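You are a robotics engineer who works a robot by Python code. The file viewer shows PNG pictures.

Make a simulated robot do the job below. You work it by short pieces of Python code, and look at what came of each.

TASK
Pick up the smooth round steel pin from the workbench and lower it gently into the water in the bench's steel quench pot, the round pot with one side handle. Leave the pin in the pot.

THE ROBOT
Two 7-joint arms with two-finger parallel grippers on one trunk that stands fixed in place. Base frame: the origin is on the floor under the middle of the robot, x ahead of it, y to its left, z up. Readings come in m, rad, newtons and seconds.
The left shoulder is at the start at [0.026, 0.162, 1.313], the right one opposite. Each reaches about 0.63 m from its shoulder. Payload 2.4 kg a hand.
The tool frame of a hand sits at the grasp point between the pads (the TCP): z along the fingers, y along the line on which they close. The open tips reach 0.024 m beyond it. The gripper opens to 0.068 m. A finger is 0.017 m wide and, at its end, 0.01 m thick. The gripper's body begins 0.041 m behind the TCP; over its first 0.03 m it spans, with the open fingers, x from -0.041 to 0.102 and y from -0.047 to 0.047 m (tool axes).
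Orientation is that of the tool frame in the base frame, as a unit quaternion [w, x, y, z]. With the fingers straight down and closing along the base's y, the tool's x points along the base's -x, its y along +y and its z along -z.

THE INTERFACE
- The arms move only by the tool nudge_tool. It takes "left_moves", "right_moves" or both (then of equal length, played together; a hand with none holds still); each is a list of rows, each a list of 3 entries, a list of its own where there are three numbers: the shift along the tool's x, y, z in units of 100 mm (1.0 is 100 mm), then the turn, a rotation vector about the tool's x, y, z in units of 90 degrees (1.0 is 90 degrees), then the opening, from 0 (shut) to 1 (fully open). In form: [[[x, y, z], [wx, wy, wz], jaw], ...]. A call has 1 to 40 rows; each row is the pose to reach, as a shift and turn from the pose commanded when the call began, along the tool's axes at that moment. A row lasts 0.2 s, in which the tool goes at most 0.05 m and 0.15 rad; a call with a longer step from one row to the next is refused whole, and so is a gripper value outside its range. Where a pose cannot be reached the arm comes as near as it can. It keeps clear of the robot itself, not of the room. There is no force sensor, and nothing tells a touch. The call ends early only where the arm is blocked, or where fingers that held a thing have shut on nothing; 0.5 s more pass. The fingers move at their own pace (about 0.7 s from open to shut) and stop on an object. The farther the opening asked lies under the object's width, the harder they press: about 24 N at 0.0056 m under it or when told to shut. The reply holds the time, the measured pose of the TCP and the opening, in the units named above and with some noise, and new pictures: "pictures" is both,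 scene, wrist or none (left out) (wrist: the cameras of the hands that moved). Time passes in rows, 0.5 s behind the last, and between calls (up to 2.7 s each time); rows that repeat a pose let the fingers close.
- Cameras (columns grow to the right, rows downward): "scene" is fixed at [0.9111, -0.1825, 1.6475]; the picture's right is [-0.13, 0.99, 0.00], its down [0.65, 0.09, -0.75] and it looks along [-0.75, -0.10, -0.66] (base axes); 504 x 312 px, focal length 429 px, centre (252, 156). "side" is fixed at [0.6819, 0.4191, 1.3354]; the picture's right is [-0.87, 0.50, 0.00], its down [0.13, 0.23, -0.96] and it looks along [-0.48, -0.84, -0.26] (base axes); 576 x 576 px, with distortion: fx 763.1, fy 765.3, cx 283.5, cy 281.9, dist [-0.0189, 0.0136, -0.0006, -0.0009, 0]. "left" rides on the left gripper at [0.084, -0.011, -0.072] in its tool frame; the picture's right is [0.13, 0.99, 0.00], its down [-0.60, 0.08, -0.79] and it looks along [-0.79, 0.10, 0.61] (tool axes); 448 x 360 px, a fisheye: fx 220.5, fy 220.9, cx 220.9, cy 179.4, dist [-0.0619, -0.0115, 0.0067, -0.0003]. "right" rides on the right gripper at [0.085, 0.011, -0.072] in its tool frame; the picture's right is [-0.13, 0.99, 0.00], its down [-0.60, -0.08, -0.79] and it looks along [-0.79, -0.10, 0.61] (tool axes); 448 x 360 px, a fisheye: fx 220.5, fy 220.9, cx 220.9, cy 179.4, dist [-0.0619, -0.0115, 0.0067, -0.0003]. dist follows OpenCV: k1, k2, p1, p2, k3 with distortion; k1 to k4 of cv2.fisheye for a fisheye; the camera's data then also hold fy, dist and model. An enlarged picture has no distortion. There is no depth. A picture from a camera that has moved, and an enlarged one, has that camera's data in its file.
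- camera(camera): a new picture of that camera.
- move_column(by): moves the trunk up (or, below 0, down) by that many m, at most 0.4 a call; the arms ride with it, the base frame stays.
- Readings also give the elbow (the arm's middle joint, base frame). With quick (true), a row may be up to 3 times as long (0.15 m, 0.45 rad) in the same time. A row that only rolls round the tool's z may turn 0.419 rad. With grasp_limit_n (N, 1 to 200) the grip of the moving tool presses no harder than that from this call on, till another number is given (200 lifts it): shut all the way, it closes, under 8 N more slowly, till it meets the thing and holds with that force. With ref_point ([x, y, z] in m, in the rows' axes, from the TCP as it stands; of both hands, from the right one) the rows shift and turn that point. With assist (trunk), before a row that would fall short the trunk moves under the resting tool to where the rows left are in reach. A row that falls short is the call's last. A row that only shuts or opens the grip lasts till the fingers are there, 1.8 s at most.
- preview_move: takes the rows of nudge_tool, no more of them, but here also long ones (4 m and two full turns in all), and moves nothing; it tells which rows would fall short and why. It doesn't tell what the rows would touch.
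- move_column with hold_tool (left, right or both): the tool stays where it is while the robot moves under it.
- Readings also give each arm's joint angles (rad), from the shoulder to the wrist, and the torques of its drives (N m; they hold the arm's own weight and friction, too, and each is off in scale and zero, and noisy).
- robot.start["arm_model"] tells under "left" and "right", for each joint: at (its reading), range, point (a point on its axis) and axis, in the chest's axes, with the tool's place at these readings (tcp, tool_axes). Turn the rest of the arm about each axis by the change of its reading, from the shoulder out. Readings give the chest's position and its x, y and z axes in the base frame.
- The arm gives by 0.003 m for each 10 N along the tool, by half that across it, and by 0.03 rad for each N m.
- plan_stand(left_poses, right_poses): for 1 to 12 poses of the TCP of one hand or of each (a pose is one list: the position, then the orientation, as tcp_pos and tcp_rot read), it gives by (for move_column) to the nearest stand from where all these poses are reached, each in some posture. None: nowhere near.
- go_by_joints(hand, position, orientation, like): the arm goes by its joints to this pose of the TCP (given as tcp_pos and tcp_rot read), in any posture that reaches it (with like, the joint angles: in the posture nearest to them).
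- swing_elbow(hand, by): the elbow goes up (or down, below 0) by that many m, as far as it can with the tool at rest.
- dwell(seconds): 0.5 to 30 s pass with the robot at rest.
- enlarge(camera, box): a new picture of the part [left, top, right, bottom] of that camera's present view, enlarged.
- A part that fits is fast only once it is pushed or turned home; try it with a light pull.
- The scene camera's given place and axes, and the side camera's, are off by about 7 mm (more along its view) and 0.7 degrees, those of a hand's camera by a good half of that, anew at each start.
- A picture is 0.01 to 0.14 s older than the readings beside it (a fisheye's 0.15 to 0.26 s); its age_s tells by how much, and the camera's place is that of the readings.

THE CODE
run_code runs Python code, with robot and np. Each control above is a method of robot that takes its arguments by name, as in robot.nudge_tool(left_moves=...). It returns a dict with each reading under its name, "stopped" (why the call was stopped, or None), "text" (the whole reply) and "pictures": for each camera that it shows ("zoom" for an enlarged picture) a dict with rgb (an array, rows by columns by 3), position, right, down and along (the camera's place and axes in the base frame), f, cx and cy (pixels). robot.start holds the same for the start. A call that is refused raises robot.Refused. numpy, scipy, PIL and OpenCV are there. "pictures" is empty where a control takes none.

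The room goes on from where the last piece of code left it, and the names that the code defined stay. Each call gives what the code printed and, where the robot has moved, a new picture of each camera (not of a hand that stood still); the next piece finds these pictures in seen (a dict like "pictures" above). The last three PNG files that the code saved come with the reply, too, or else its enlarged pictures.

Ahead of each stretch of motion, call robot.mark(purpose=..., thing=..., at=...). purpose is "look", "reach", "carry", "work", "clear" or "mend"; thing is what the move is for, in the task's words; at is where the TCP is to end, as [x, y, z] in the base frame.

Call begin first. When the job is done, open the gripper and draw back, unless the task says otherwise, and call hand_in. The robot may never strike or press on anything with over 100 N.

Request:
begin()

```text
The code runs in /workdir/runs/start0.
clock: 0.0
left_tcp_pos: [0.3752, -0.0545, 1.3335]
left_tcp_rot: [0.0, 0.0, 1.0, 0.001]
left_gripper_width: 0.068
left_joint angles: [1.962, -0.161, -1.236, 0.759, 1.635, -2.014, 0.997]
left_joint torques: [8.64, 1.14, 1.9, 0.05, 0.01, -0.01, -0.01]
left_elbow: [0.2386, 0.1019, 1.4048]
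right_tcp_pos: [0.2177, -0.245, 1.2526]
right_tcp_rot: [-0.001, -0.001, 1.0, 0.0]
right_gripper_width: 0.0683
right_joint angles: [1.356, 1.398, -0.756, 2.335, 1.963, -2.009, 1.005]
right_joint torques: [3.56, 0.9, 3.16, -0.94, 0.03, -0.01, 0.02]
right_elbow: [0.0863, -0.397, 1.3157]
trunk travel left (down, up): [-0.526, 0.323]
chest position: [0.0117, -0.0026, 1.3145]
chest axes: [[0.9996, 0.0003, -0.0275], [-0.0002, 1.0, 0.0024], [0.0275, -0.0024, 0.9996]]
at 0 s; pictures: scene, right, left, side
```

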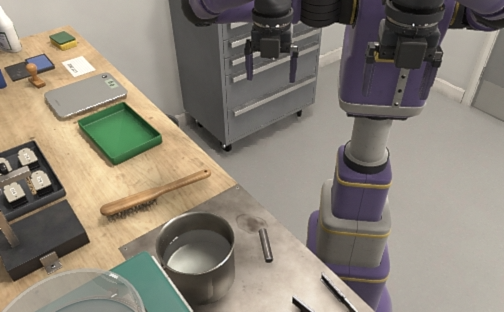

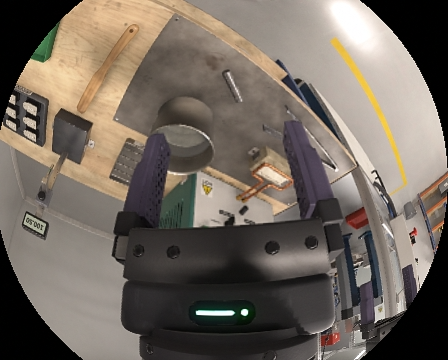

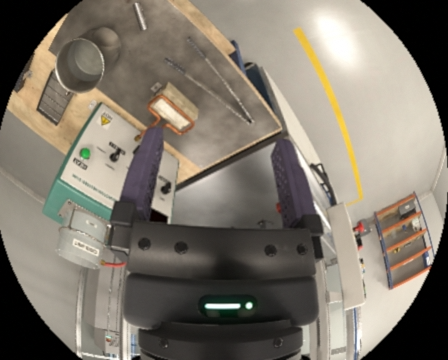

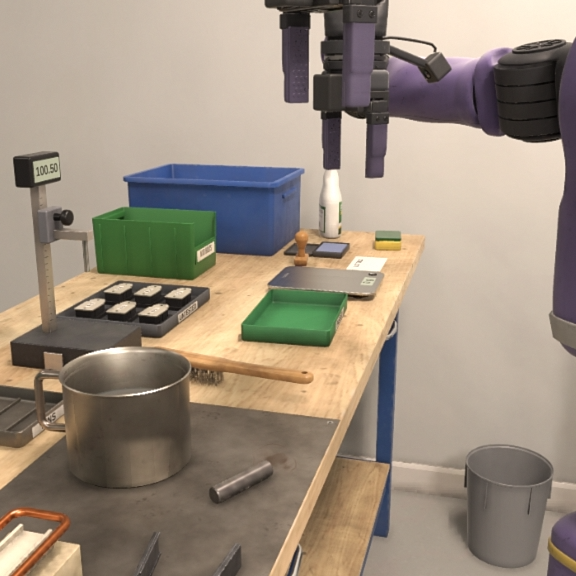

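```python
import numpy as np, cv2
from PIL import Image
print(robot.start.keys())
for k,v in robot.start['pictures'].items():
    print(k,{a:(b if a!='rgb' else b.shape) for a,b in v.items()})
print(robot.start['arm_model'])
z1=robot.enlarge(camera='side',box=[180,420,320,540])
z2=robot.enlarge(camera='scene',box=[225,205,305,275])
z3=robot.enlarge(camera='side',box=[10,320,220,510])
for n,z in (('z1',z1),('z2',z2),('z3',z3)):
    p=z['pictures']['zoom']; print({a:(b if a!='rgb' else b.shape) for a,b in p.items()})
    Image.fromarray(p['rgb']).save(n+'.png')
```

```text
dict_keys(['stopped', 'text', 'clock', 'left_tcp_pos', 'left_tcp_rot', 'left_gripper_width', 'left_joint angles', 'left_joint torques', 'left_elbow', 'right_tcp_pos', 'right_tcp_rot', 'right_gripper_width', 'right_joint angles', 'right_joint torques', 'right_elbow', 'trunk travel left (down, up)', 'chest position', 'chest axes', 'pictures', 'arm_model'])
scene {'position': array([ 0.9111, -0.1825,  1.6475]), 'right': array([-0.1326,  0.9912,  0.    ]), 'down': array([ 0.6509,  0.0871, -0.7541]), 'along': array([-0.7475, -0.1   , -0.6567]), 'f': 428.6, 'cx': 252.0, 'cy': 156.0, 'age_s': 0.1, 'rgb': (312, 504, 3)}
right {'position': array([ 0.1325, -0.2341,  1.3238]), 'right': array([ 0.1282,  0.9917, -0.001 ]), 'down': array([ 0.6042, -0.0772,  0.7931]), 'along': array([ 0.7865, -0.1023, -0.6091]), 'f': 220.5, 'cx': 220.9, 'cy': 179.4, 'fy': 220.9, 'dist': array([-0.0619, -0.0115,  0.0067, -0.0003]), 'model': 'fisheye', 'age_s': 0.224, 'rgb': (360, 448, 3)}
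left {'position': array([ 0.2908, -0.0684,  1.405 ]), 'right': array([-0.1301,  0.9915,  0.0022]), 'down': array([0.6038, 0.0774, 0.7933]), 'along': array([ 0.7864,  0.1045, -0.6087]), 'f': 220.5, 'cx': 220.9, 'cy': 179.4, 'fy': 220.9, 'dist': array([-0.0619, -0.0115,  0.0067, -0.0003]), 'model': 'fisheye', 'age_s': 0.184, 'rgb': (360, 448, 3)}
side {'position': array([0.6819, 0.4191, 1.3354]), 'right': array([-0.868 ,  0.4965,  0.    ]), 'down': array([ 0.1313,  0.2296, -0.9644]), 'along': array([-0.4788, -0.8371, -0.2645]), 'f': 763.1, 'cx': 283.5, 'cy': 281.9, 'fy': 765.3, 'dist': array([-0.0189,  0.0136, -0.0006, -0.0009,  0.    ]), 'model': 'radial', 'age_s': 0.119, 'rgb': (576, 576, 3)}
{'left': {'at': [1.96158, -0.16022, -1.23639, 0.75904, 1.63555, -2.01394, 0.99623], 'range': [[-1.15192, 2.96706], [-0.40143, 2.56563], [-2.56563, 2.56563], [0.03491, 2.51327], [-2.86234, 2.86234], [-2.00713, 2.00713], [-3.00197, 3.00197]], 'point': [[0.0149, 0.1042, 0.0], [0.0149, 0.1654, -0.0001], [0.0803, 0.154, 0.0271], [0.2259, 0.103, 0.0972], [0.2812, 0.0644, 0.1309], [0.353, -0.0492, 0.1978], [0.3547, -0.0493, 0.1428]], 'axis': [[-0.0001, -1.0, 0.0024], [-0.3845, 0.0022, 0.9231], [-0.9113, 0.1587, -0.38], [0.3149, -0.3262, -0.8913], [-0.4785, 0.7565, -0.4459], [-0.8384, -0.5446, -0.0243], [-0.0308, 0.0028, 0.9995]], 'slides': [False, False, False, False, False, False, False], 'tcp': [0.3581, -0.0496, 0.0319], 'tool_axes': [[-0.9995, -0.0013, -0.0308], [-0.0012, 1.0, -0.0029], [0.0308, -0.0028, -0.9995]]}, 'right': {'at': [1.35595, 1.39836, -0.75608, 2.33508, 1.9628, -2.00852, 1.00566], 'range': [[-1.15192, 2.96706], [-0.40143, 2.56563], [-2.56563, 2.56563], [0.03491, 2.51327], [-2.86234, 2.86234], [-2.00713, 2.00713], [-3.00197, 3.00197]], 'point': [[0.0148, -0.098, 0.0005],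 [0.0148, -0.1591, 0.0006], [0.0269, -0.2298, -0.0018], [0.0763, -0.3917, 0.0075], [0.1275, -0.3539, 0.0479], [0.1982, -0.2386, 0.1131], [0.1998, -0.2389, 0.0582]], 'axis': [[-0.0001, -1.0, 0.0024], [-0.2093, -0.0023, -0.9778], [0.1678, -0.9853, -0.0336], [-0.5573, -0.1229, 0.8212], [0.4709, 0.7678, 0.4345], [0.8449, -0.5342, 0.0282], [0.0302, -0.0051, -0.9995]], 'slides': [False, False, False, False, False, False, False], 'tcp': [0.2032, -0.2394, -0.0528], 'tool_axes': [[-0.9995, -0.0016, -0.0302], [-0.0014, 1.0, -0.0051], [0.0302, -0.0051, -0.9995]]}}
{'position': array([0.6819, 0.4191, 1.3354]), 'right': array([-0.868 ,  0.4965,  0.    ]), 'down': array([ 0.1313,  0.2296, -0.9644]), 'along': array([-0.4788, -0.8371, -0.2645]), 'f': 3132.0, 'cx': 425.5, 'cy': -524.6, 'age_s': 0.119, 'rgb': (576, 576, 3)}
{'position': array([ 0.9111, -0.1825,  1.6475]), 'right': array([-0.1326,  0.9912,  0.    ]), 'down': array([ 0.6509,  0.0871, -0.7541]), 'along': array([-0.7475, -0.1   , -0.6567]), 'f': 1910.4, 'cx': 194.1, 'cy': -218.4, 'age_s': 0.1, 'rgb': (312, 504, 3)}
{'position': array([0.6819, 0.4191, 1.3354]), 'right': array([-0.868 ,  0.4965,  0.    ]), 'down': array([ 0.1313,  0.2296, -0.9644]), 'along': array([-0.4788, -0.8371, -0.2645]), 'f': 2085.6, 'cx': 749.4, 'cy': -75.9, 'age_s': 0.119, 'rgb': (576, 576, 3)}
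at 0 s; pictures: z1.png, z2.png, z3.png
```

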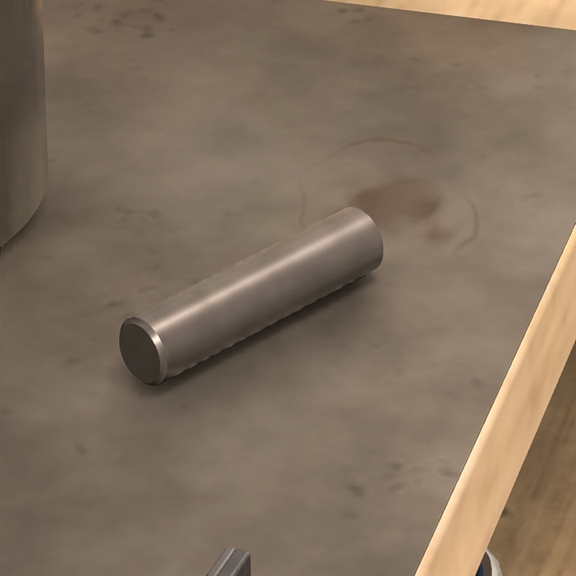

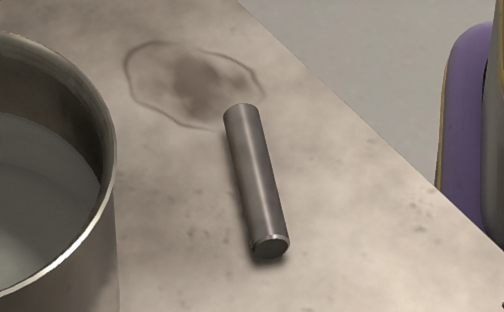

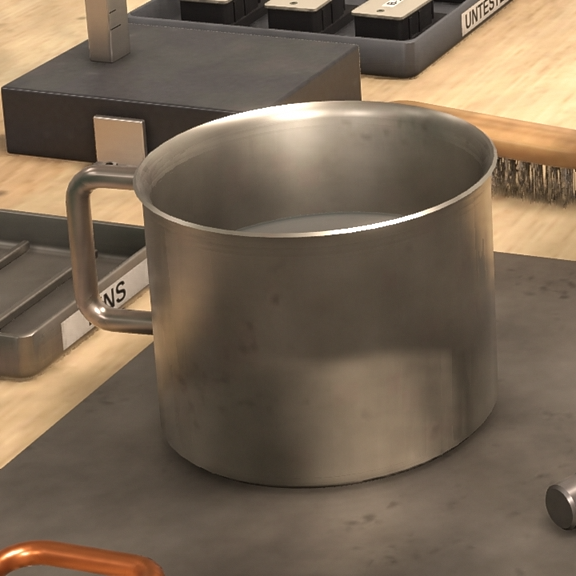

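```python
Z={'z1':z1['pictures']['zoom'],'z2':z2['pictures']['zoom'],'z3':z3['pictures']['zoom']}
def zoom(name,cam,box,scale=1):
    p=robot.enlarge(camera=cam,box=box)['pictures']['zoom']; Z[name]=p
    print(name,{a:(b if a!='rgb' else b.shape) for a,b in p.items()})
    im=Image.fromarray(p['rgb'])
    if scale!=1: im=im.resize((im.width*scale,im.height*scale),Image.LANCZOS)
    im.save(name+'.png'); return p
zoom('z4','scene',[135,200,305,305],2)
zoom('z5','right',[130,50,310,200],2)
zoom('z6','left',[40,0,260,180],2)
```

```text
z4 {'position': array([ 0.9111, -0.1825,  1.6475]), 'right': array([-0.1326,  0.9912,  0.    ]), 'down': array([ 0.6509,  0.0871, -0.7541]), 'along': array([-0.7475, -0.1   , -0.6567]), 'f': 1270.7, 'cx': 346.9, 'cy': -130.1, 'age_s': 0.1, 'rgb': (312, 504, 3)}
z5 {'position': array([ 0.1325, -0.2341,  1.3238]), 'right': array([ 0.1282,  0.9917, -0.001 ]), 'down': array([ 0.6042, -0.0772,  0.7931]), 'along': array([ 0.7865, -0.1023, -0.6091]), 'f': 428.3, 'cx': 226.4, 'cy': 363.2, 'age_s': 0.224, 'rgb': (448, 448, 3)}
z6 {'position': array([ 0.2908, -0.0684,  1.405 ]), 'right': array([-0.1301,  0.9915,  0.0022]), 'down': array([0.6038, 0.0774, 0.7933]), 'along': array([ 0.7864,  0.1045, -0.6087]), 'f': 186.6, 'cx': 400.1, 'cy': 400.1, 'age_s': 0.184, 'rgb': (448, 448, 3)}
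at 0 s; pictures: z4.png, z5.png, z6.png
```

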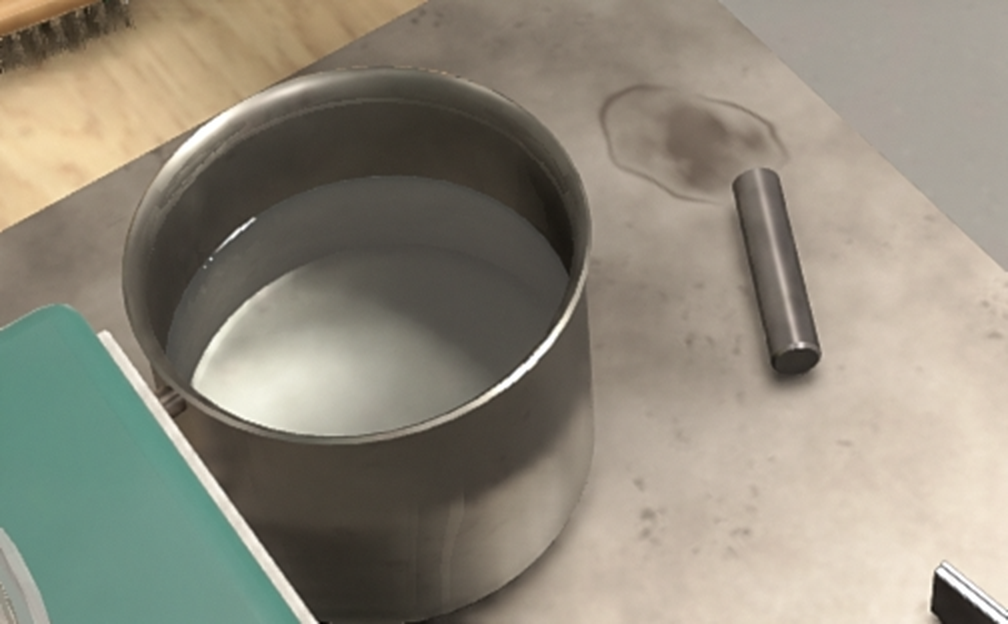

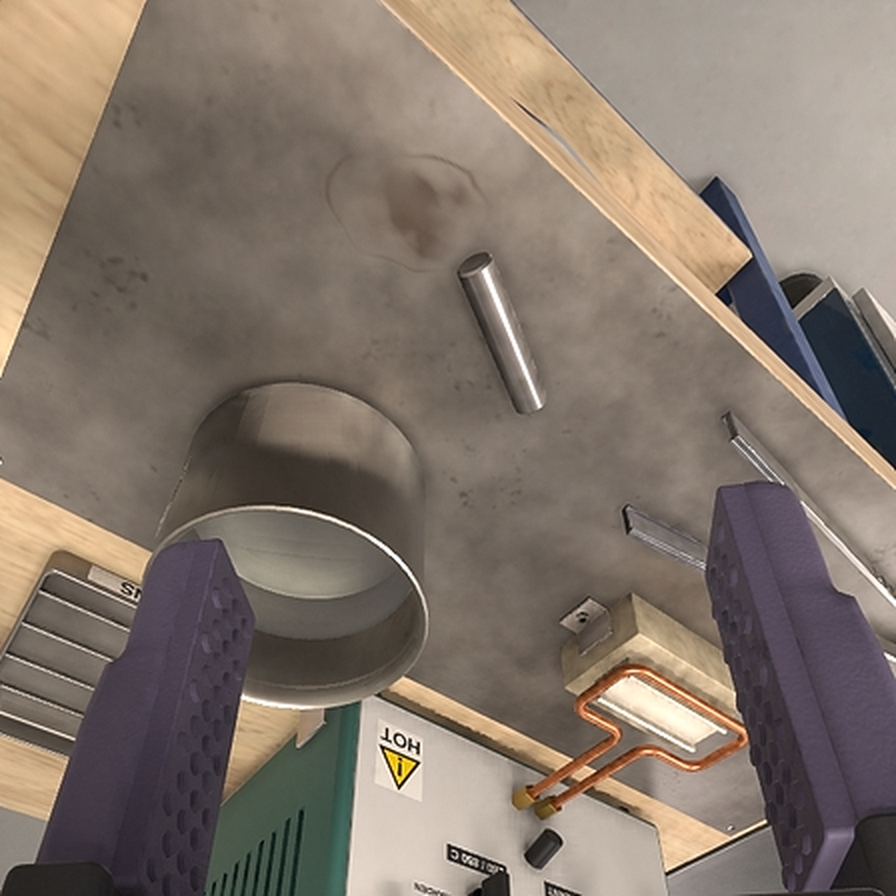

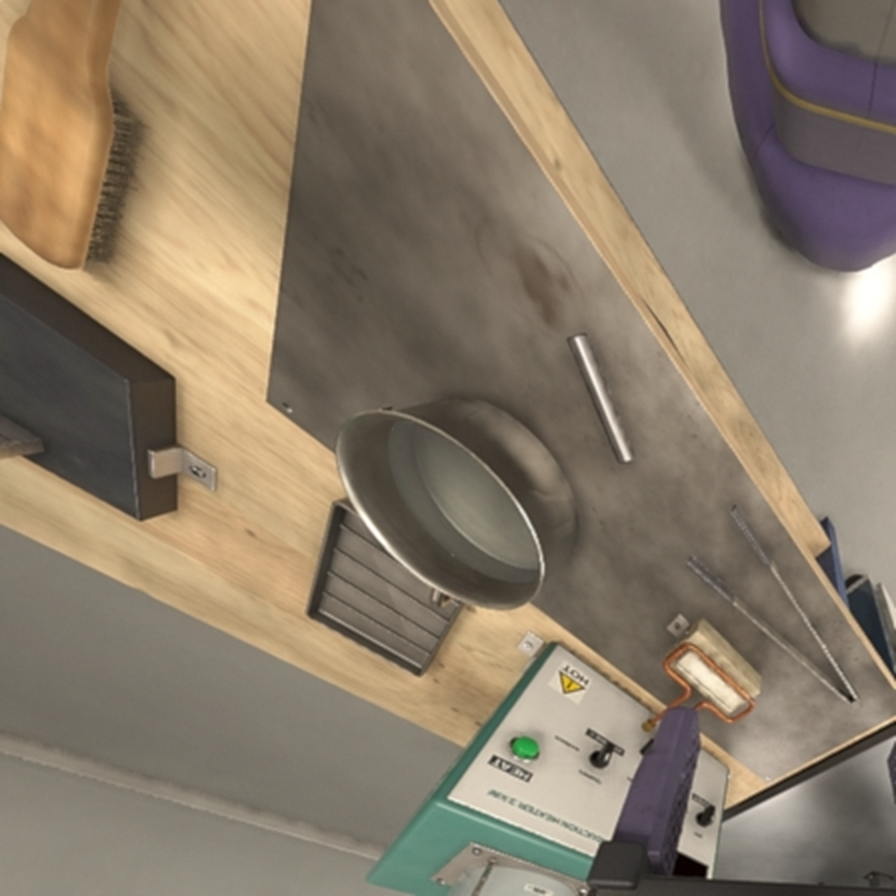

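```python
from scipy.optimize import least_squares
from scipy.spatial.transform import Rotation as Rot
def ray(p,u,v):
    if p.get('model')=='fisheye':
        K=np.array([[p['f'],0,p['cx']],[0,p['fy'],p['cy']],[0,0,1]])
        x,y=cv2.fisheye.undistortPoints(np.array([[[u,v]]],float),K,np.array(p['dist']))[0,0]
    elif p.get('model')=='radial':
        K=np.array([[p['f'],0,p['cx']],[0,p['fy'],p['cy']],[0,0,1]])
        x,y=cv2.undistortPoints(np.array([[[u,v]]],float),K,np.array(p['dist']))[0,0]
    else:
        x=(u-p['cx'])/p['f']; y=(v-p['cy'])/p.get('fy',p['f'])
    d=x*p['right']+y*p['down']+p['along']
    return np.array(p['position']),d/np.linalg.norm(d)
def proj(p,X):
    X=np.atleast_2d(X)-p['position']
    c=np.stack([X@p['right'],X@p['down'],X@p['along']],1)
    K=np.array([[p['f'],0,p['cx']],[0,p.get('fy',p['f']),p['cy']],[0,0,1]])
    if p.get('model')=='fisheye':
        r=np.hypot(c[:,0],c[:,1]); th=np.arctan2(r,c[:,2]); k=p['dist']
        td=th*(1+k[0]*th**2+k[1]*th**4+k[2]*th**6+k[3]*th**8)
        return np.stack([K[0,0]*td*c[:,0]/r+K[0,2],K[1,1]*td*c[:,1]/r+K[1,2]],1)
    if p.get('model')=='radial':
        return cv2.projectPoints(c,np.zeros(3),np.zeros(3),K,np.array(p['dist']))[0][:,0]
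    return np.stack([K[0,0]*c[:,0]/c[:,2]+K[0,2],K[1,1]*c[:,1]/c[:,2]+K[1,2]],1)
def tri(obs):
    A=np.zeros((3,3));b=np.zeros(3);R=[]
    for p,u,v in obs:
        o,d=ray(p,u,v);M=np.eye(3)-np.outer(d,d);A+=M;b+=M@o;R.append((o,M))
    X=np.linalg.solve(A,b)
    return X,[np.round(M@(X-o),4) for o,M in R]
def onz(p,u,v,z):
    o,d=ray(p,u,v);return o+d*(z-o[2])/d[2]
A=tri([(Z['z1'],141,351),(Z['z2'],270,247),(Z['z5'],531/2,402/2),(Z['z6'],625/2,457/2)])
B=tri([(Z['z1'],362,238),(Z['z2'],241,115),(Z['z5'],476/2,265/2),(Z['z6'],577/2,339/2)])
print(A);print(B);print(np.linalg.norm(A[0]-B[0]))
rim={'z3':[(134,181),(497,157),(330,101),(290,237),(200,124),(430,110),(180,221),(420,217),(480,186)],
'z4':[(x/2,y/2) for x,y in [(123,270),(591,220),(370,67),(330,443),(200,128),(500,100),(200,407),(500,394),(565,322)]],
'z5':[(x/2,y/2) for x,y in [(265,505),(429,620),(305,709),(380,542),(190,520),(395,683)]],
'z6':[(x/2,y/2) for x,y in [(336,455),(385,408),(547,560),(500,609),(470,452),(400,565)]]}
def fitcirc(data,x0):
    def res(x):
        r=[]
        for k,pts in data.items():
            t=np.linspace(0,2*np.pi,1440)
            C=proj(Z[k],np.stack([x[0]+x[3]*np.cos(t),x[1]+x[3]*np.sin(t),x[2]+0*t],1))
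            dist=np.linalg.norm(Z[k]['position']-x[:3])
            for u,v in pts:
                d=cv2.pointPolygonTest(C.astype(np.float32).reshape(-1,1,2),(float(u),float(v)),True)
                r.append(d/Z[k]['f']*dist)
        return np.array(r)
    s=least_squares(res,x0,diff_step=1e-3,x_scale=0.01);return s.x,np.round(s.fun,4)
print(fitcirc(rim,np.array([0.42,-0.33,1.05,0.06])))
```

```text
(array([ 0.39424934, -0.2234422 ,  0.91456989]), [array([-0.0018,  0.0012, -0.0005]), array([ 0.0011, -0.0066, -0.0004]), array([0.004 , 0.0027, 0.0025]), array([-0.0032,  0.0027, -0.0016])])
(array([ 0.32126548, -0.24463914,  0.91601981]), [array([-0.0004,  0.0004, -0.0003]), array([ 0.0011, -0.0061, -0.0004]), array([0.005 , 0.0029, 0.0022]), array([-0.0057,  0.0028, -0.0015])])
0.07601351723153679
(array([ 0.44049217, -0.3543815 ,  1.01591037,  0.07193032]), array([-0.001 ,  0.0004, -0.0021,  0.0012, -0.0027, -0.0013,  0.0019,
        0.001 ,  0.0012,  0.0051, -0.0047,  0.0001,  0.0003,  0.0027,
       -0.0009,  0.0028, -0.0031, -0.0035, -0.0082,  0.0041,  0.0045,
       -0.003 , -0.0107,  0.0072,  0.001 ,  0.0049, -0.0032, -0.0015,
        0.0068, -0.0068]))
at 0 s; pictures: none, as the robot has not moved
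```

```python
zoom('g1','side',[260,0,460,200],2)
zoom('g2','scene',[215,0,335,95],2)
zoom('g3','scene',[345,0,475,110],2)
```

```text
g1 {'position': array([0.6819, 0.4191, 1.3354]), 'right': array([-0.868 ,  0.4965,  0.    ]), 'down': array([ 0.1313,  0.2296, -0.9644]), 'along': array([-0.4788, -0.8371, -0.2645]), 'f': 2190.2, 'cx': 67.4, 'cy': 809.7, 'age_s': 0.119, 'rgb': (576, 576, 3)}
g2 {'position': array([ 0.9111, -0.1825,  1.6475]), 'right': array([-0.1326,  0.9912,  0.    ]), 'down': array([ 0.6509,  0.0871, -0.7541]), 'along': array([-0.7475, -0.1   , -0.6567]), 'f': 1407.6, 'cx': 176.5, 'cy': 512.3, 'age_s': 0.1, 'rgb': (312, 504, 3)}
g3 {'position': array([ 0.9111, -0.1825,  1.6475]), 'right': array([-0.1326,  0.9912,  0.    ]), 'down': array([ 0.6509,  0.0871, -0.7541]), 'along': array([-0.7475, -0.1   , -0.6567]), 'f': 1215.7, 'cx': -196.1, 'cy': 442.5, 'age_s': 0.1, 'rgb': (312, 504, 3)}
at 0 s; pictures: g1.png, g2.png, g3.png
```

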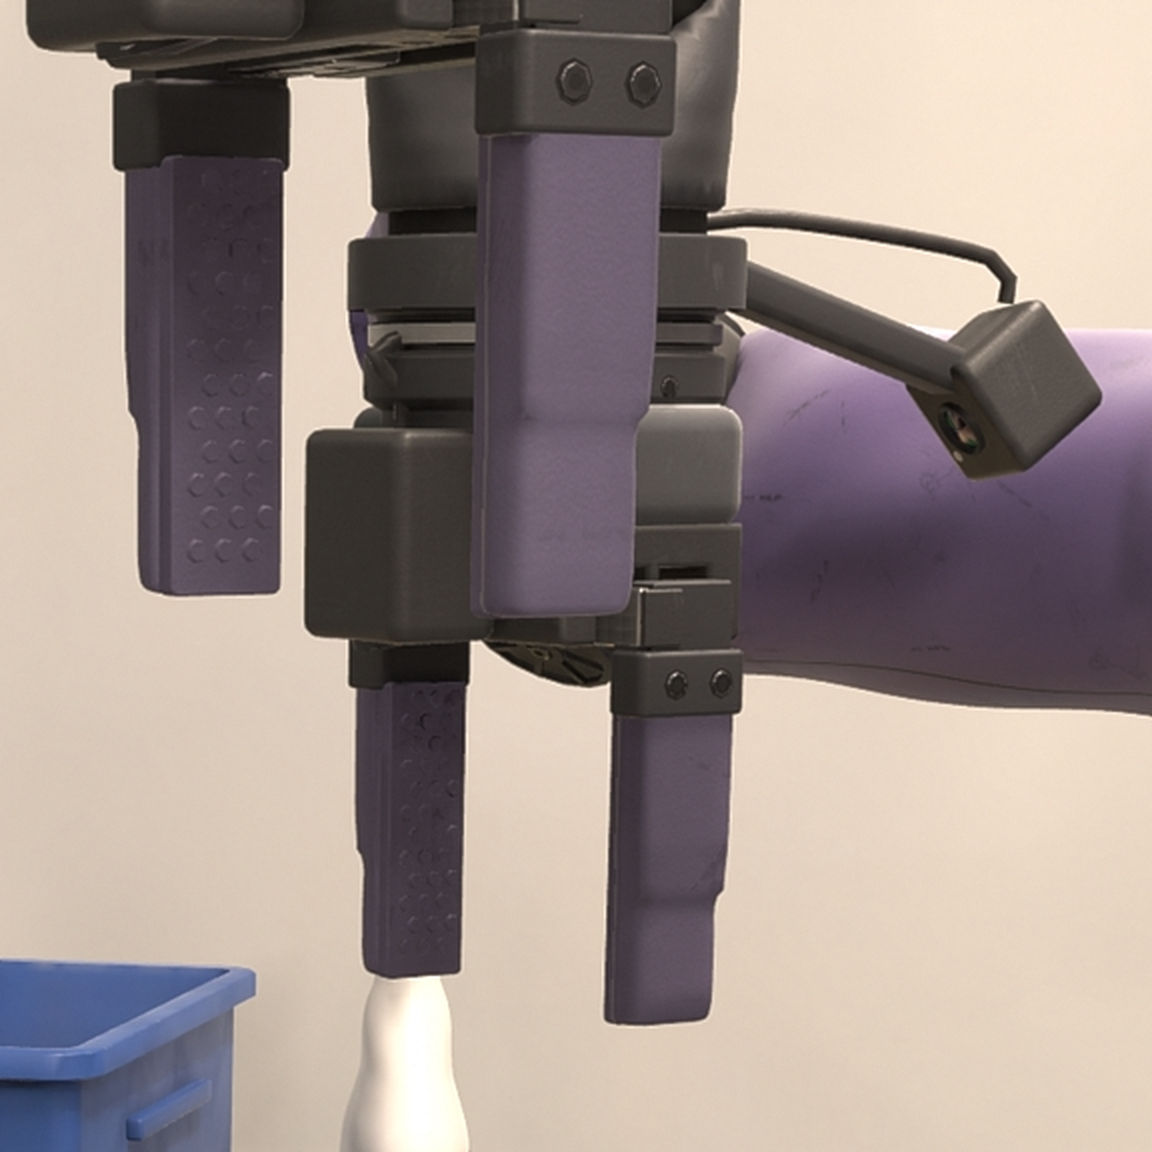

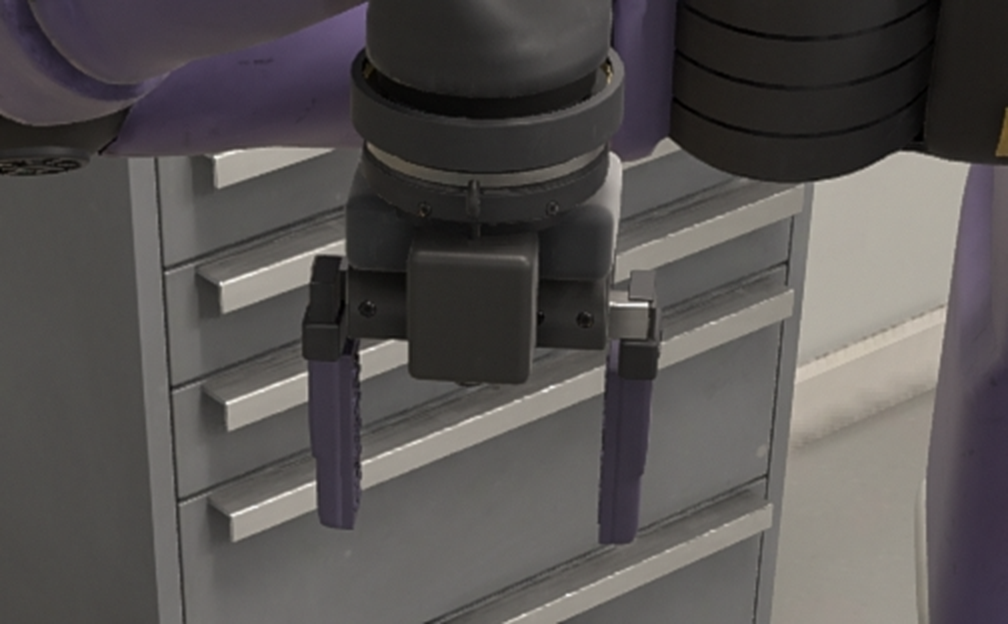

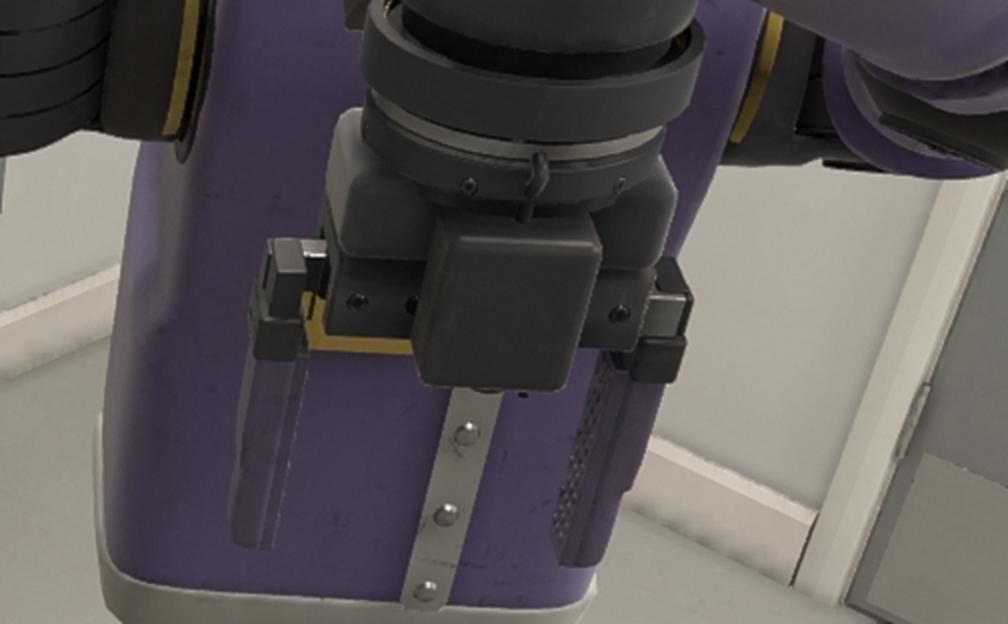

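```python
S=robot.start['pictures']
def zq(cam,uv,half):
    H,W=S[cam]['rgb'].shape[:2]
    u,v=uv
    box=[int(max(0,u-half)),int(max(0,v-half)),int(min(W,u+half)),int(min(H,v+half))]
    return robot.enlarge(camera=cam,box=box)['pictures']['zoom']
def sheet(ps,name,cols=3,size=448):
    ims=[]
    for k,p in ps:
        im=np.ascontiguousarray(p['rgb']).copy()
        can=np.zeros((576,576,3),np.uint8);can[:im.shape[0],:im.shape[1]]=im
        cv2.putText(can,k,(5,20),cv2.FONT_HERSHEY_SIMPLEX,0.6,(255,255,0),2)
        ims.append(can)
    while len(ims)%cols: ims.append(np.zeros((576,576,3),np.uint8))
    Image.fromarray(np.vstack([np.hstack(ims[i:i+cols]) for i in range(0,len(ims),cols)])).save(name)
L={}
for k,cam,uv,h in [('b1_scene','scene',(238,188),26),('b1_side','side',(330,423),45),('b1_right','right',(177,22),22),
                   ('b2_scene','scene',(125,250),26),('b2_right','right',(118,119),30),('b2_left','left',tuple(proj(S['left'],onz(Z['z6'],287/2,406/2,0.906))[0]),22),
                   ('t_scene','scene',(310,285),27),('t_side','side',(197,525),51),('t_right','right',(278,118),30),('t_left','left',(178,50),30),
                   ('h_scene','scene',(204,174),26),('h_side','side',(303,375),45)]:
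    L[k]=zq(cam,uv,h)
L['h_right']=zq('right',(133,30),25)
ks=list(L)
sheet([(k,L[k]) for k in ['b1_scene','b1_side','b1_right','h_right']],'s1.png',2)
sheet([(k,L[k]) for k in ['b2_scene','b2_right','h_scene','h_side']],'s2.png',2)
sheet([(k,L[k]) for k in ['t_scene','t_side','t_right','t_left']],'s3.png',2)
```

```text
at 0 s; pictures: s1.png, s2.png, s3.png
```

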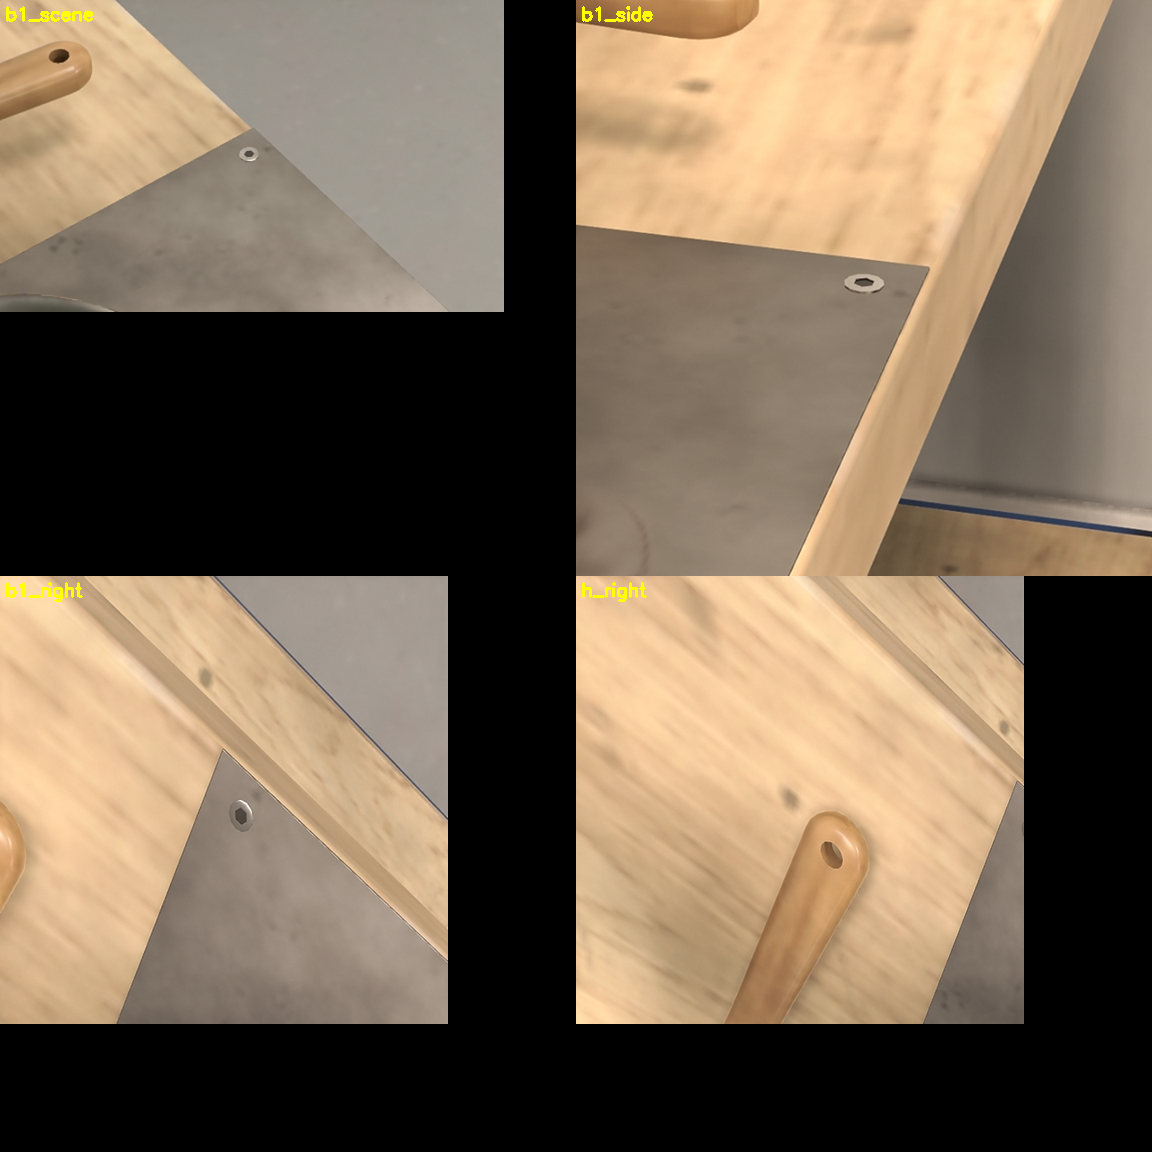

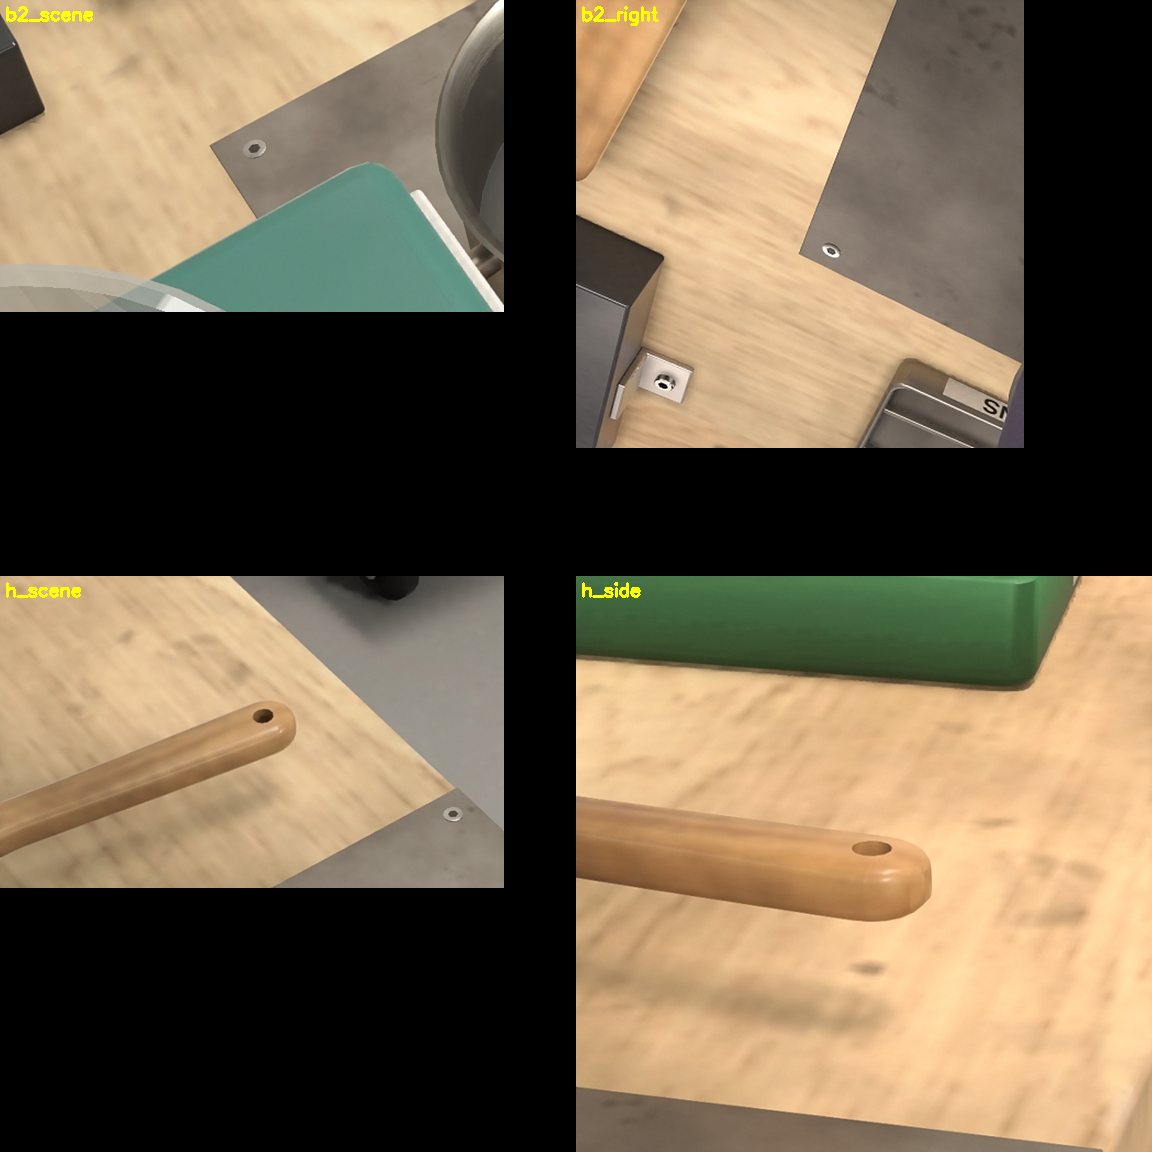

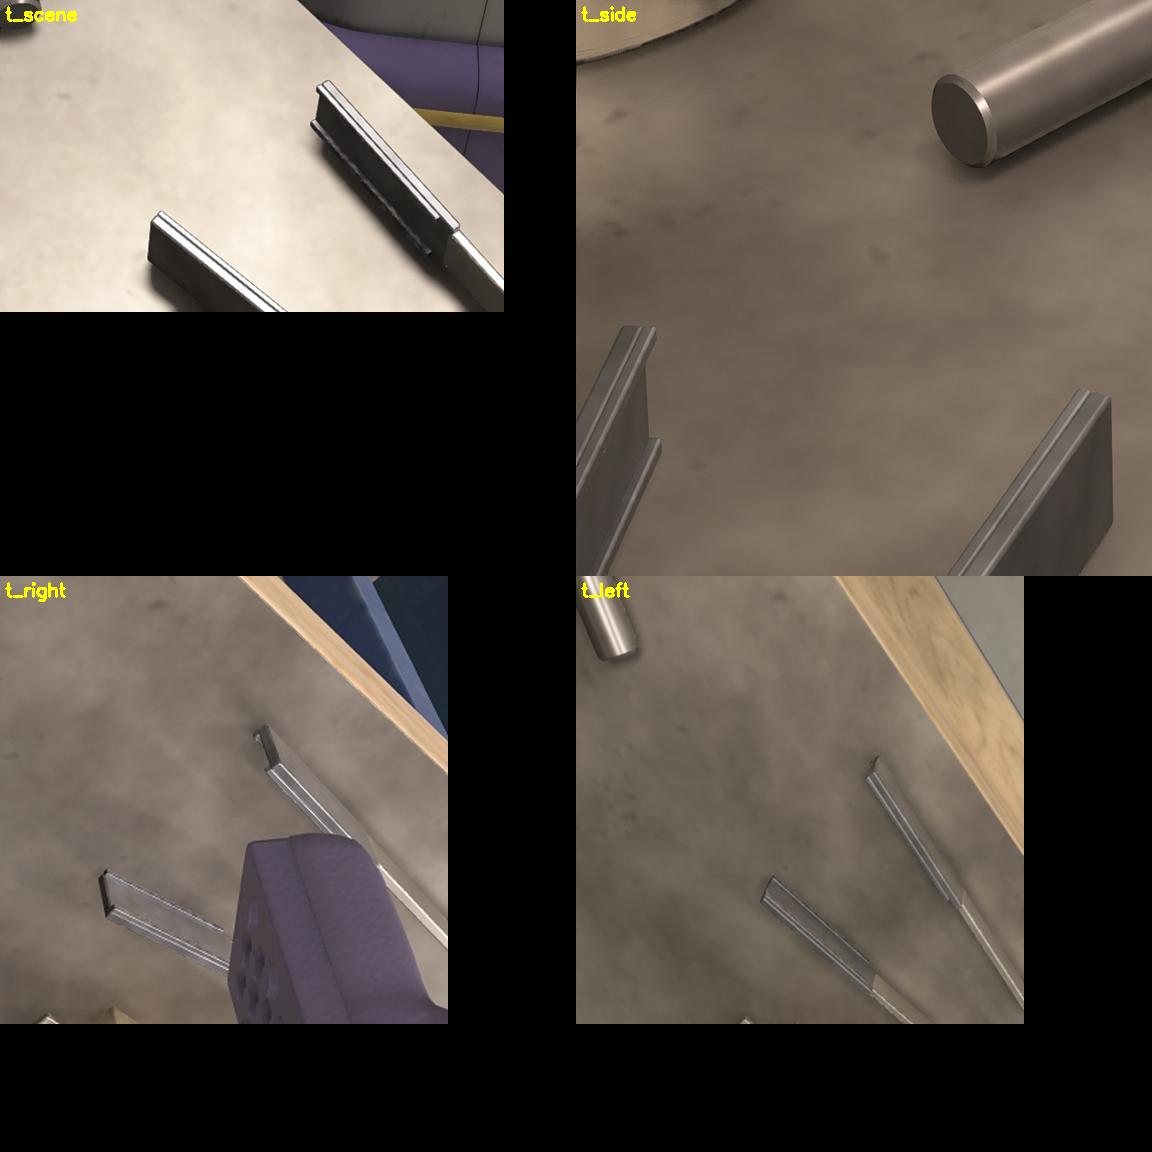

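```python
def q2R(q): return Rot.from_quat([q[1],q[2],q[3],q[0]]).as_matrix()
def R2q(R):
    q=Rot.from_matrix(R).as_quat(); return [q[3],q[0],q[1],q[2]]
st=robot.start
def tool2base(r,hand,p): return np.array(r[hand+'_tcp_pos'])+q2R(r[hand+'_tcp_rot'])@np.array(p)
OBS={
'pinA':[('side',Z['z1'],141,351),('scene',Z['z2'],270,247),('right',Z['z5'],531/2,402/2),('left',L['t_left'],43,73)],
'pinB':[('side',Z['z1'],364,239),('scene',Z['z2'],241,115),('right',Z['z5'],476/2,265/2),('left',Z['z6'],577/2,339/2)],
'b1':[('scene',L['b1_scene'],249,154),('side',L['b1_side'],288,282.5),('right',L['b1_right'],241,240)],
'c1':[('scene',L['b1_scene'],253,127),('side',L['b1_side'],353,268),('right',L['b1_right'],223,173)],
'b2':[('scene',L['b2_scene'],254,148),('right',L['b2_right'],255,250.5),('left',Z['z6'],287/2,406/2)],
'c2':[('scene',L['b2_scene'],209,146),('right',L['b2_right'],224,254),('left',Z['z6'],267/2,402/2)],
'h':[('scene',L['h_scene'],263,140),('side',L['h_side'],295.5,272),('right',L['h_right'],256,279)],
't1':[('scene',L['t_scene'],324,84),('side',L['t_side'],518,393),('right',L['t_right'],273,191),('left',L['t_left'],296,199)],
't2':[('scene',L['t_scene'],158,215),('side',L['t_side'],63,326),('right',L['t_right'],110,336),('left',L['t_left'],189,323)],
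}
KN=[('side',Z['g1'],385/2,977/2,tool2base(st,'right',[-.0085,-.034,.024])),
('side',Z['g1'],461/2,973/2,tool2base(st,'right',[.0085,-.034,.024])),
('side',Z['g1'],605/2,1021/2,tool2base(st,'right',[-.0085,.034,.024])),
('side',Z['g1'],172/2,596/2,tool2base(st,'left',[-.0085,-.034,.024])),
('side',Z['g1'],279/2,594/2,tool2base(st,'left',[.0085,-.034,.024])),
('side',Z['g1'],471/2,614/2,tool2base(st,'left',[-.0085,.034,.024])),
('scene',Z['g2'],354/2,530/2,tool2base(st,'right',[-.0085,-.034,.024])),
('scene',Z['g2'],600/2,542/2,tool2base(st,'right',[-.0085,.034,.024])),
('scene',Z['g3'],273/2,549/2,tool2base(st,'left',[-.0085,-.034,.024])),
('scene',Z['g3'],561/2,565/2,tool2base(st,'left',[-.0085,.034,.024])),
('right',Z['z5'],221/2,540/2,tool2base(st,'right',[.0085,-.034,.024])),
('right',L['t_right'],247,267,tool2base(st,'right',[.0085,.034,.024])),
('right',Z['z5'],255/2,603/2,tool2base(st,'right',[-.0085,-.034,.024])),
('right',L['t_right'],227,402,tool2base(st,'right',[-.0085,.034,.024])),
]
CAMS=['scene','side','right','left']
def corr(p,e):
    M=np.stack([p['right'],p['down'],p['along']],1)
    M2=M@Rot.from_rotvec(e[3:]).as_matrix()
    q=dict(p);q['position']=p['position']+M@e[:3];q['right'],q['down'],q['along']=M2.T
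    return q
FLAT=['b1','c1','b2','c2']
def bundle():
    names=list(OBS)
    X0=np.array([tri([o[1:4] for o in OBS[n]])[0] for n in names])
    def perp(p,u,v,X):
        o,d=ray(p,u,v);w=X-o;return w-d*(w@d),np.linalg.norm(w)
    def res(x,show=False):
        E=dict(zip(CAMS,x[:24].reshape(4,6)));X=dict(zip(names,x[24:].reshape(-1,3)));r=[]
        for c in CAMS:
            s=1 if c in('scene','side') else .55
            r+=list(E[c][:3]/(np.array([.005,.005,.008])*s))+list(E[c][3:]/(.009*s))
        for n in names:
            for c,p,u,v in OBS[n]:
                e,dd=perp(corr(p,E[c]),u,v,X[n]);r+=list(e/(0.0004+dd*0.7/p['f']))
                if show: print(n,c,np.round(e*1000,1))
        for c,p,u,v,P in KN:
            e,dd=perp(corr(p,E[c]),u,v,P);r+=list(e/0.0009)
            if show: print('known',c,np.round(e*1000,1))
        zs=np.array([X[n][2] for n in FLAT]);r+=list((zs-zs.mean())/0.0005)
        r.append((X['pinA'][2]-X['pinB'][2])/0.0005);r.append((X['t1'][2]-X['t2'][2])/0.0005)
        return np.array(r)
    s=least_squares(res,np.r_[np.zeros(24),X0.ravel()],x_scale=0.01)
    return dict(zip(CAMS,s.x[:24].reshape(4,6))),dict(zip(names,s.x[24:].reshape(-1,3))),lambda:res(s.x,True),s
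E,X,show,s=bundle();show()
for c in E: print(c,np.round(E[c],4))
for n in X: print(n,np.round(X[n],4))
camof={'z1':'side','z2':'scene','z3':'side','z4':'scene','z5':'right','z6':'left'}
for k in list(camof): Z[k+'c']=corr(Z[k],E[camof[k]])
print(fitcirc({k+'c':v for k,v in rim.items()},np.array([0.44,-0.35,1.016,0.07])))
```

```text
pinA side [-0.2  0.1 -0.1]
pinA scene [-0.1  0.1  0.1]
pinA right [ 0.2 -0.5  0.1]
pinA left [ 0.4 -0.1  0.1]
pinB side [ 0.5 -0.2 -0.1]
pinB scene [-0.3  0.3  0.2]
pinB right [-0.7 -0.2 -0.3]
pinB left [-2.1  1.2 -0.6]
b1 scene [ 0.1 -0.  -0.1]
b1 side [ 0.   0.  -0.1]
b1 right [-0.1 -0.1 -0. ]
c1 scene [ 0.1  0.3 -0.1]
c1 side [-0.1 -0.2  0.4]
c1 right [ 0.1 -0.   0. ]
b2 scene [ 0.2 -0.  -0.2]
b2 right [-0.2  0.1 -0.2]
b2 left [-1.5 -0.4  0. ]
c2 scene [-0.   0.1 -0. ]
c2 right [ 0.1 -0.1  0.1]
c2 left [-0.4 -0.4  0.3]
h scene [-0.1  0.1  0. ]
h side [ 0.   0.  -0.1]
h right [ 0.1 -0.2  0.1]
t1 scene [-0.1 -0.3  0.1]
t1 side [ 0. -0.  0.]
t1 right [0.1 0.3 0.2]
t1 left [ 0.   0.2 -0. ]
t2 scene [ 0.2 -0.5 -0.1]
t2 side [-0.1  0.1 -0.2]
t2 right [0.1 0.4 0.1]
t2 left [-0.2 -0.1 -0.1]
known side [-0.5  0.4 -0.4]
known side [-0.4  0.2 -0. ]
known side [ 0.9 -0.6  0.1]
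known side [-0.3  0.2  0.1]
known side [-0.7  0.4  0.3]
known side [ 0.6 -0.4  0. ]
known scene [-0.2  0.5  0.3]
known scene [ 0.2 -1.3 -0.2]
known scene [0.1 1.4 0.2]
known scene [-0.  -0.2 -0.1]
known right [-0.8  0.4 -0.8]
known right [-0.6 -0.7 -0.7]
known right [1.6 0.3 1.3]
known right [ 0.1 -0.8 -0.1]
scene [-0.0011  0.0012 -0.0028 -0.0017 -0.0075  0.0108]
side [ 0.0028  0.0019  0.0012 -0.0025 -0.0027  0.0029]
right [-0.0027  0.0019  0.0009 -0.0013  0.0068  0.001 ]
left [ 0.0012 -0.001  -0.0034  0.0027 -0.0012  0.0027]
pinA [ 0.395  -0.2264  0.9098]
pinB [ 0.3201 -0.248   0.9099]
b1 [ 0.1882 -0.3249  0.9011]
c1 [ 0.1723 -0.3255  0.9007]
b2 [ 0.3972 -0.5342  0.9012]
c2 [ 0.3978 -0.5506  0.9009]
h [ 0.1802 -0.4022  0.94  ]
t1 [ 0.4207 -0.1196  0.9247]
t2 [ 0.4772 -0.1725  0.9249]
(array([ 0.43982078, -0.35925221,  1.01143571,  0.07294408]), array([ 0.0007,  0.0001, -0.0009,  0.0005, -0.0014, -0.0001,  0.0018,
       -0.0001, -0.    ,  0.    ,  0.0008,  0.0006,  0.0004, -0.0002,
        0.0025,  0.0003, -0.0003,  0.0009, -0.0006,  0.0005, -0.0002,
        0.0004, -0.0013,  0.0005,  0.0016, -0.0014, -0.005 ,  0.0021,
        0.0021, -0.0034]))
at 0 s; pictures: none, as the robot has not moved
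```

```python
def circ(c,r,z,n=200):
    t=np.linspace(0,2*np.pi,n);return np.stack([c[0]+r*np.cos(t),c[1]+r*np.sin(t),z+0*t],1)
def overlay(p,sets,name,scale=2):
    im=cv2.resize(np.ascontiguousarray(p['rgb']),None,fx=scale,fy=scale,interpolation=cv2.INTER_CUBIC)
    for P,col in sets:
        for u,v in proj(p,P):
            if abs(u)<1e4 and abs(v)<1e4: cv2.circle(im,(int(round(u*scale)),int(round(v*scale))),1,col,-1)
    Image.fromarray(im).save(name)
PC=np.array([0.4398,-0.3593])
def cylhit(p,u,v,r):
    o,d=ray(p,u,v);w=o[:2]-PC;a=d[:2]@d[:2];b=2*w@d[:2];c=w@w-r*r
    D=b*b-4*a*c
    if D<0: return None
    return [np.round(o+d*t,4) for t in ((-b-np.sqrt(D))/2/a,(-b+np.sqrt(D))/2/a)]
def tang(p,u,v):
    o,d=ray(p,u,v);d2=d[:2]/np.linalg.norm(d[:2]);w=PC-o[:2];return w[0]*d2[1]-w[1]*d2[0]
print('outer wall',tang(Z['z3c'],145,230),tang(Z['z3c'],493,220),tang(Z['z3c'],160,410),tang(Z['z3c'],497,380),tang(Z['z4c'],594/2,430/2),tang(Z['z5c'],426/2,490/2))
for r in (0.065,0.067,0.069):
    print(r,'water',cylhit(Z['z4c'],200,88,r)[1],cylhit(Z['z3c'],330,214,r)[1],cylhit(Z['z5c'],300/2,641/2,r)[1],'floor',cylhit(Z['z4c'],195,245/2,r)[1],cylhit(Z['z4c'],240/2,305/2,r)[1],cylhit(Z['z5c'],300/2,599/2,r)[1])
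print('heater top corner',tri([(corr(L['b2_scene'],E['scene']),418,191),(Z['z6c'],449/2,797/2)]))
print('heater bottom',onz(Z['z6c'],558/2,645/2,0.905),onz(Z['z6c'],728/2,765/2,0.905))
overlay(Z['z4c'],[(circ(PC,.073,1.0114),(255,0,0)),(circ(PC,.067,0.904),(0,255,0)),(circ(PC,.067,0.948),(0,255,255))],'o1.png')
overlay(Z['z3c'],[(circ(PC,.073,1.0114),(255,0,0)),(circ(PC,.069,0.901),(0,255,0)),(circ(PC,.067,0.948),(0,255,255))],'o2.png')
# camera housing on right gripper
g1=corr(Z['g1'],E['side'])
R0=q2R(st['right_tcp_rot']);P0=np.array(st['right_tcp_pos'])
def ontooly(p,u,v,y):
    o,d=ray(p,u,v);o=R0.T@(o-P0);d=R0.T@d;return np.round(o+d*(y-o[1])/d[1],4)
for n,u,v,y in [('cam low near',1025,473,.022),('cam low far',970,479,0),('cam out',1102,398,.024),('cam front',950,345,.02),('stalk root',745,310,.005),('stalk end',945,392,.012),('box low',400,641,.016),('box top',400,430,.016),('box far',306,632,-.016),('ring',746,308,0.015),('body',742,522,.035)]:
    print(n,ontooly(g1,u/2,v/2,y))
```

```text
outer wall 0.06953244947715173 -0.07020094509629174 0.0698206420583603 -0.06924183149253915 -0.06868743136512355 0.06921577844551155
0.065 water [ 0.3751 -0.3653  0.9634] [ 0.4169 -0.4201  0.962 ] [ 0.5028 -0.3754  0.9654] floor [ 0.3761 -0.3721  0.9255] [ 0.4098 -0.417   0.9287] [ 0.5018 -0.379   0.9296]
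0.067 water [ 0.3731 -0.3659  0.9609] [ 0.4163 -0.422   0.9611] [ 0.5047 -0.3761  0.9636] floor [ 0.3742 -0.3728  0.923 ] [ 0.4075 -0.418   0.9255] [ 0.5036 -0.3797  0.9276]
0.069 water [ 0.3712 -0.3666  0.9584] [ 0.4157 -0.424   0.9603] [ 0.5065 -0.3768  0.9617] floor [ 0.3723 -0.3734  0.9204] [ 0.4053 -0.419   0.9223] [ 0.5055 -0.3804  0.9256]
heater top corner (array([ 0.60277239, -0.35949282,  1.18869785]), [array([ 0.0002,  0.0004, -0.0003]), array([-0.0002, -0.0004,  0.0003])])
heater bottom [ 0.61477252 -0.37177882  0.905     ] [ 0.83697268 -0.1376671   0.905     ]
cam low near [ 0.0935  0.022  -0.0681]
cam low far [ 0.0991  0.     -0.0667]
cam out [ 0.1093  0.024  -0.0813]
cam front [ 0.0761  0.02   -0.0907]
stalk root [ 0.041   0.005  -0.0969]
stalk end [ 0.0821  0.012  -0.0825]
box low [-0.0394  0.016  -0.0416]
box top [-0.0398  0.016  -0.0767]
box far [-0.0385 -0.016  -0.0418]
ring [ 0.0336  0.015  -0.097 ]
body [ 0.0188  0.035  -0.0609]
at 0 s; pictures: o1.png, o2.png
```

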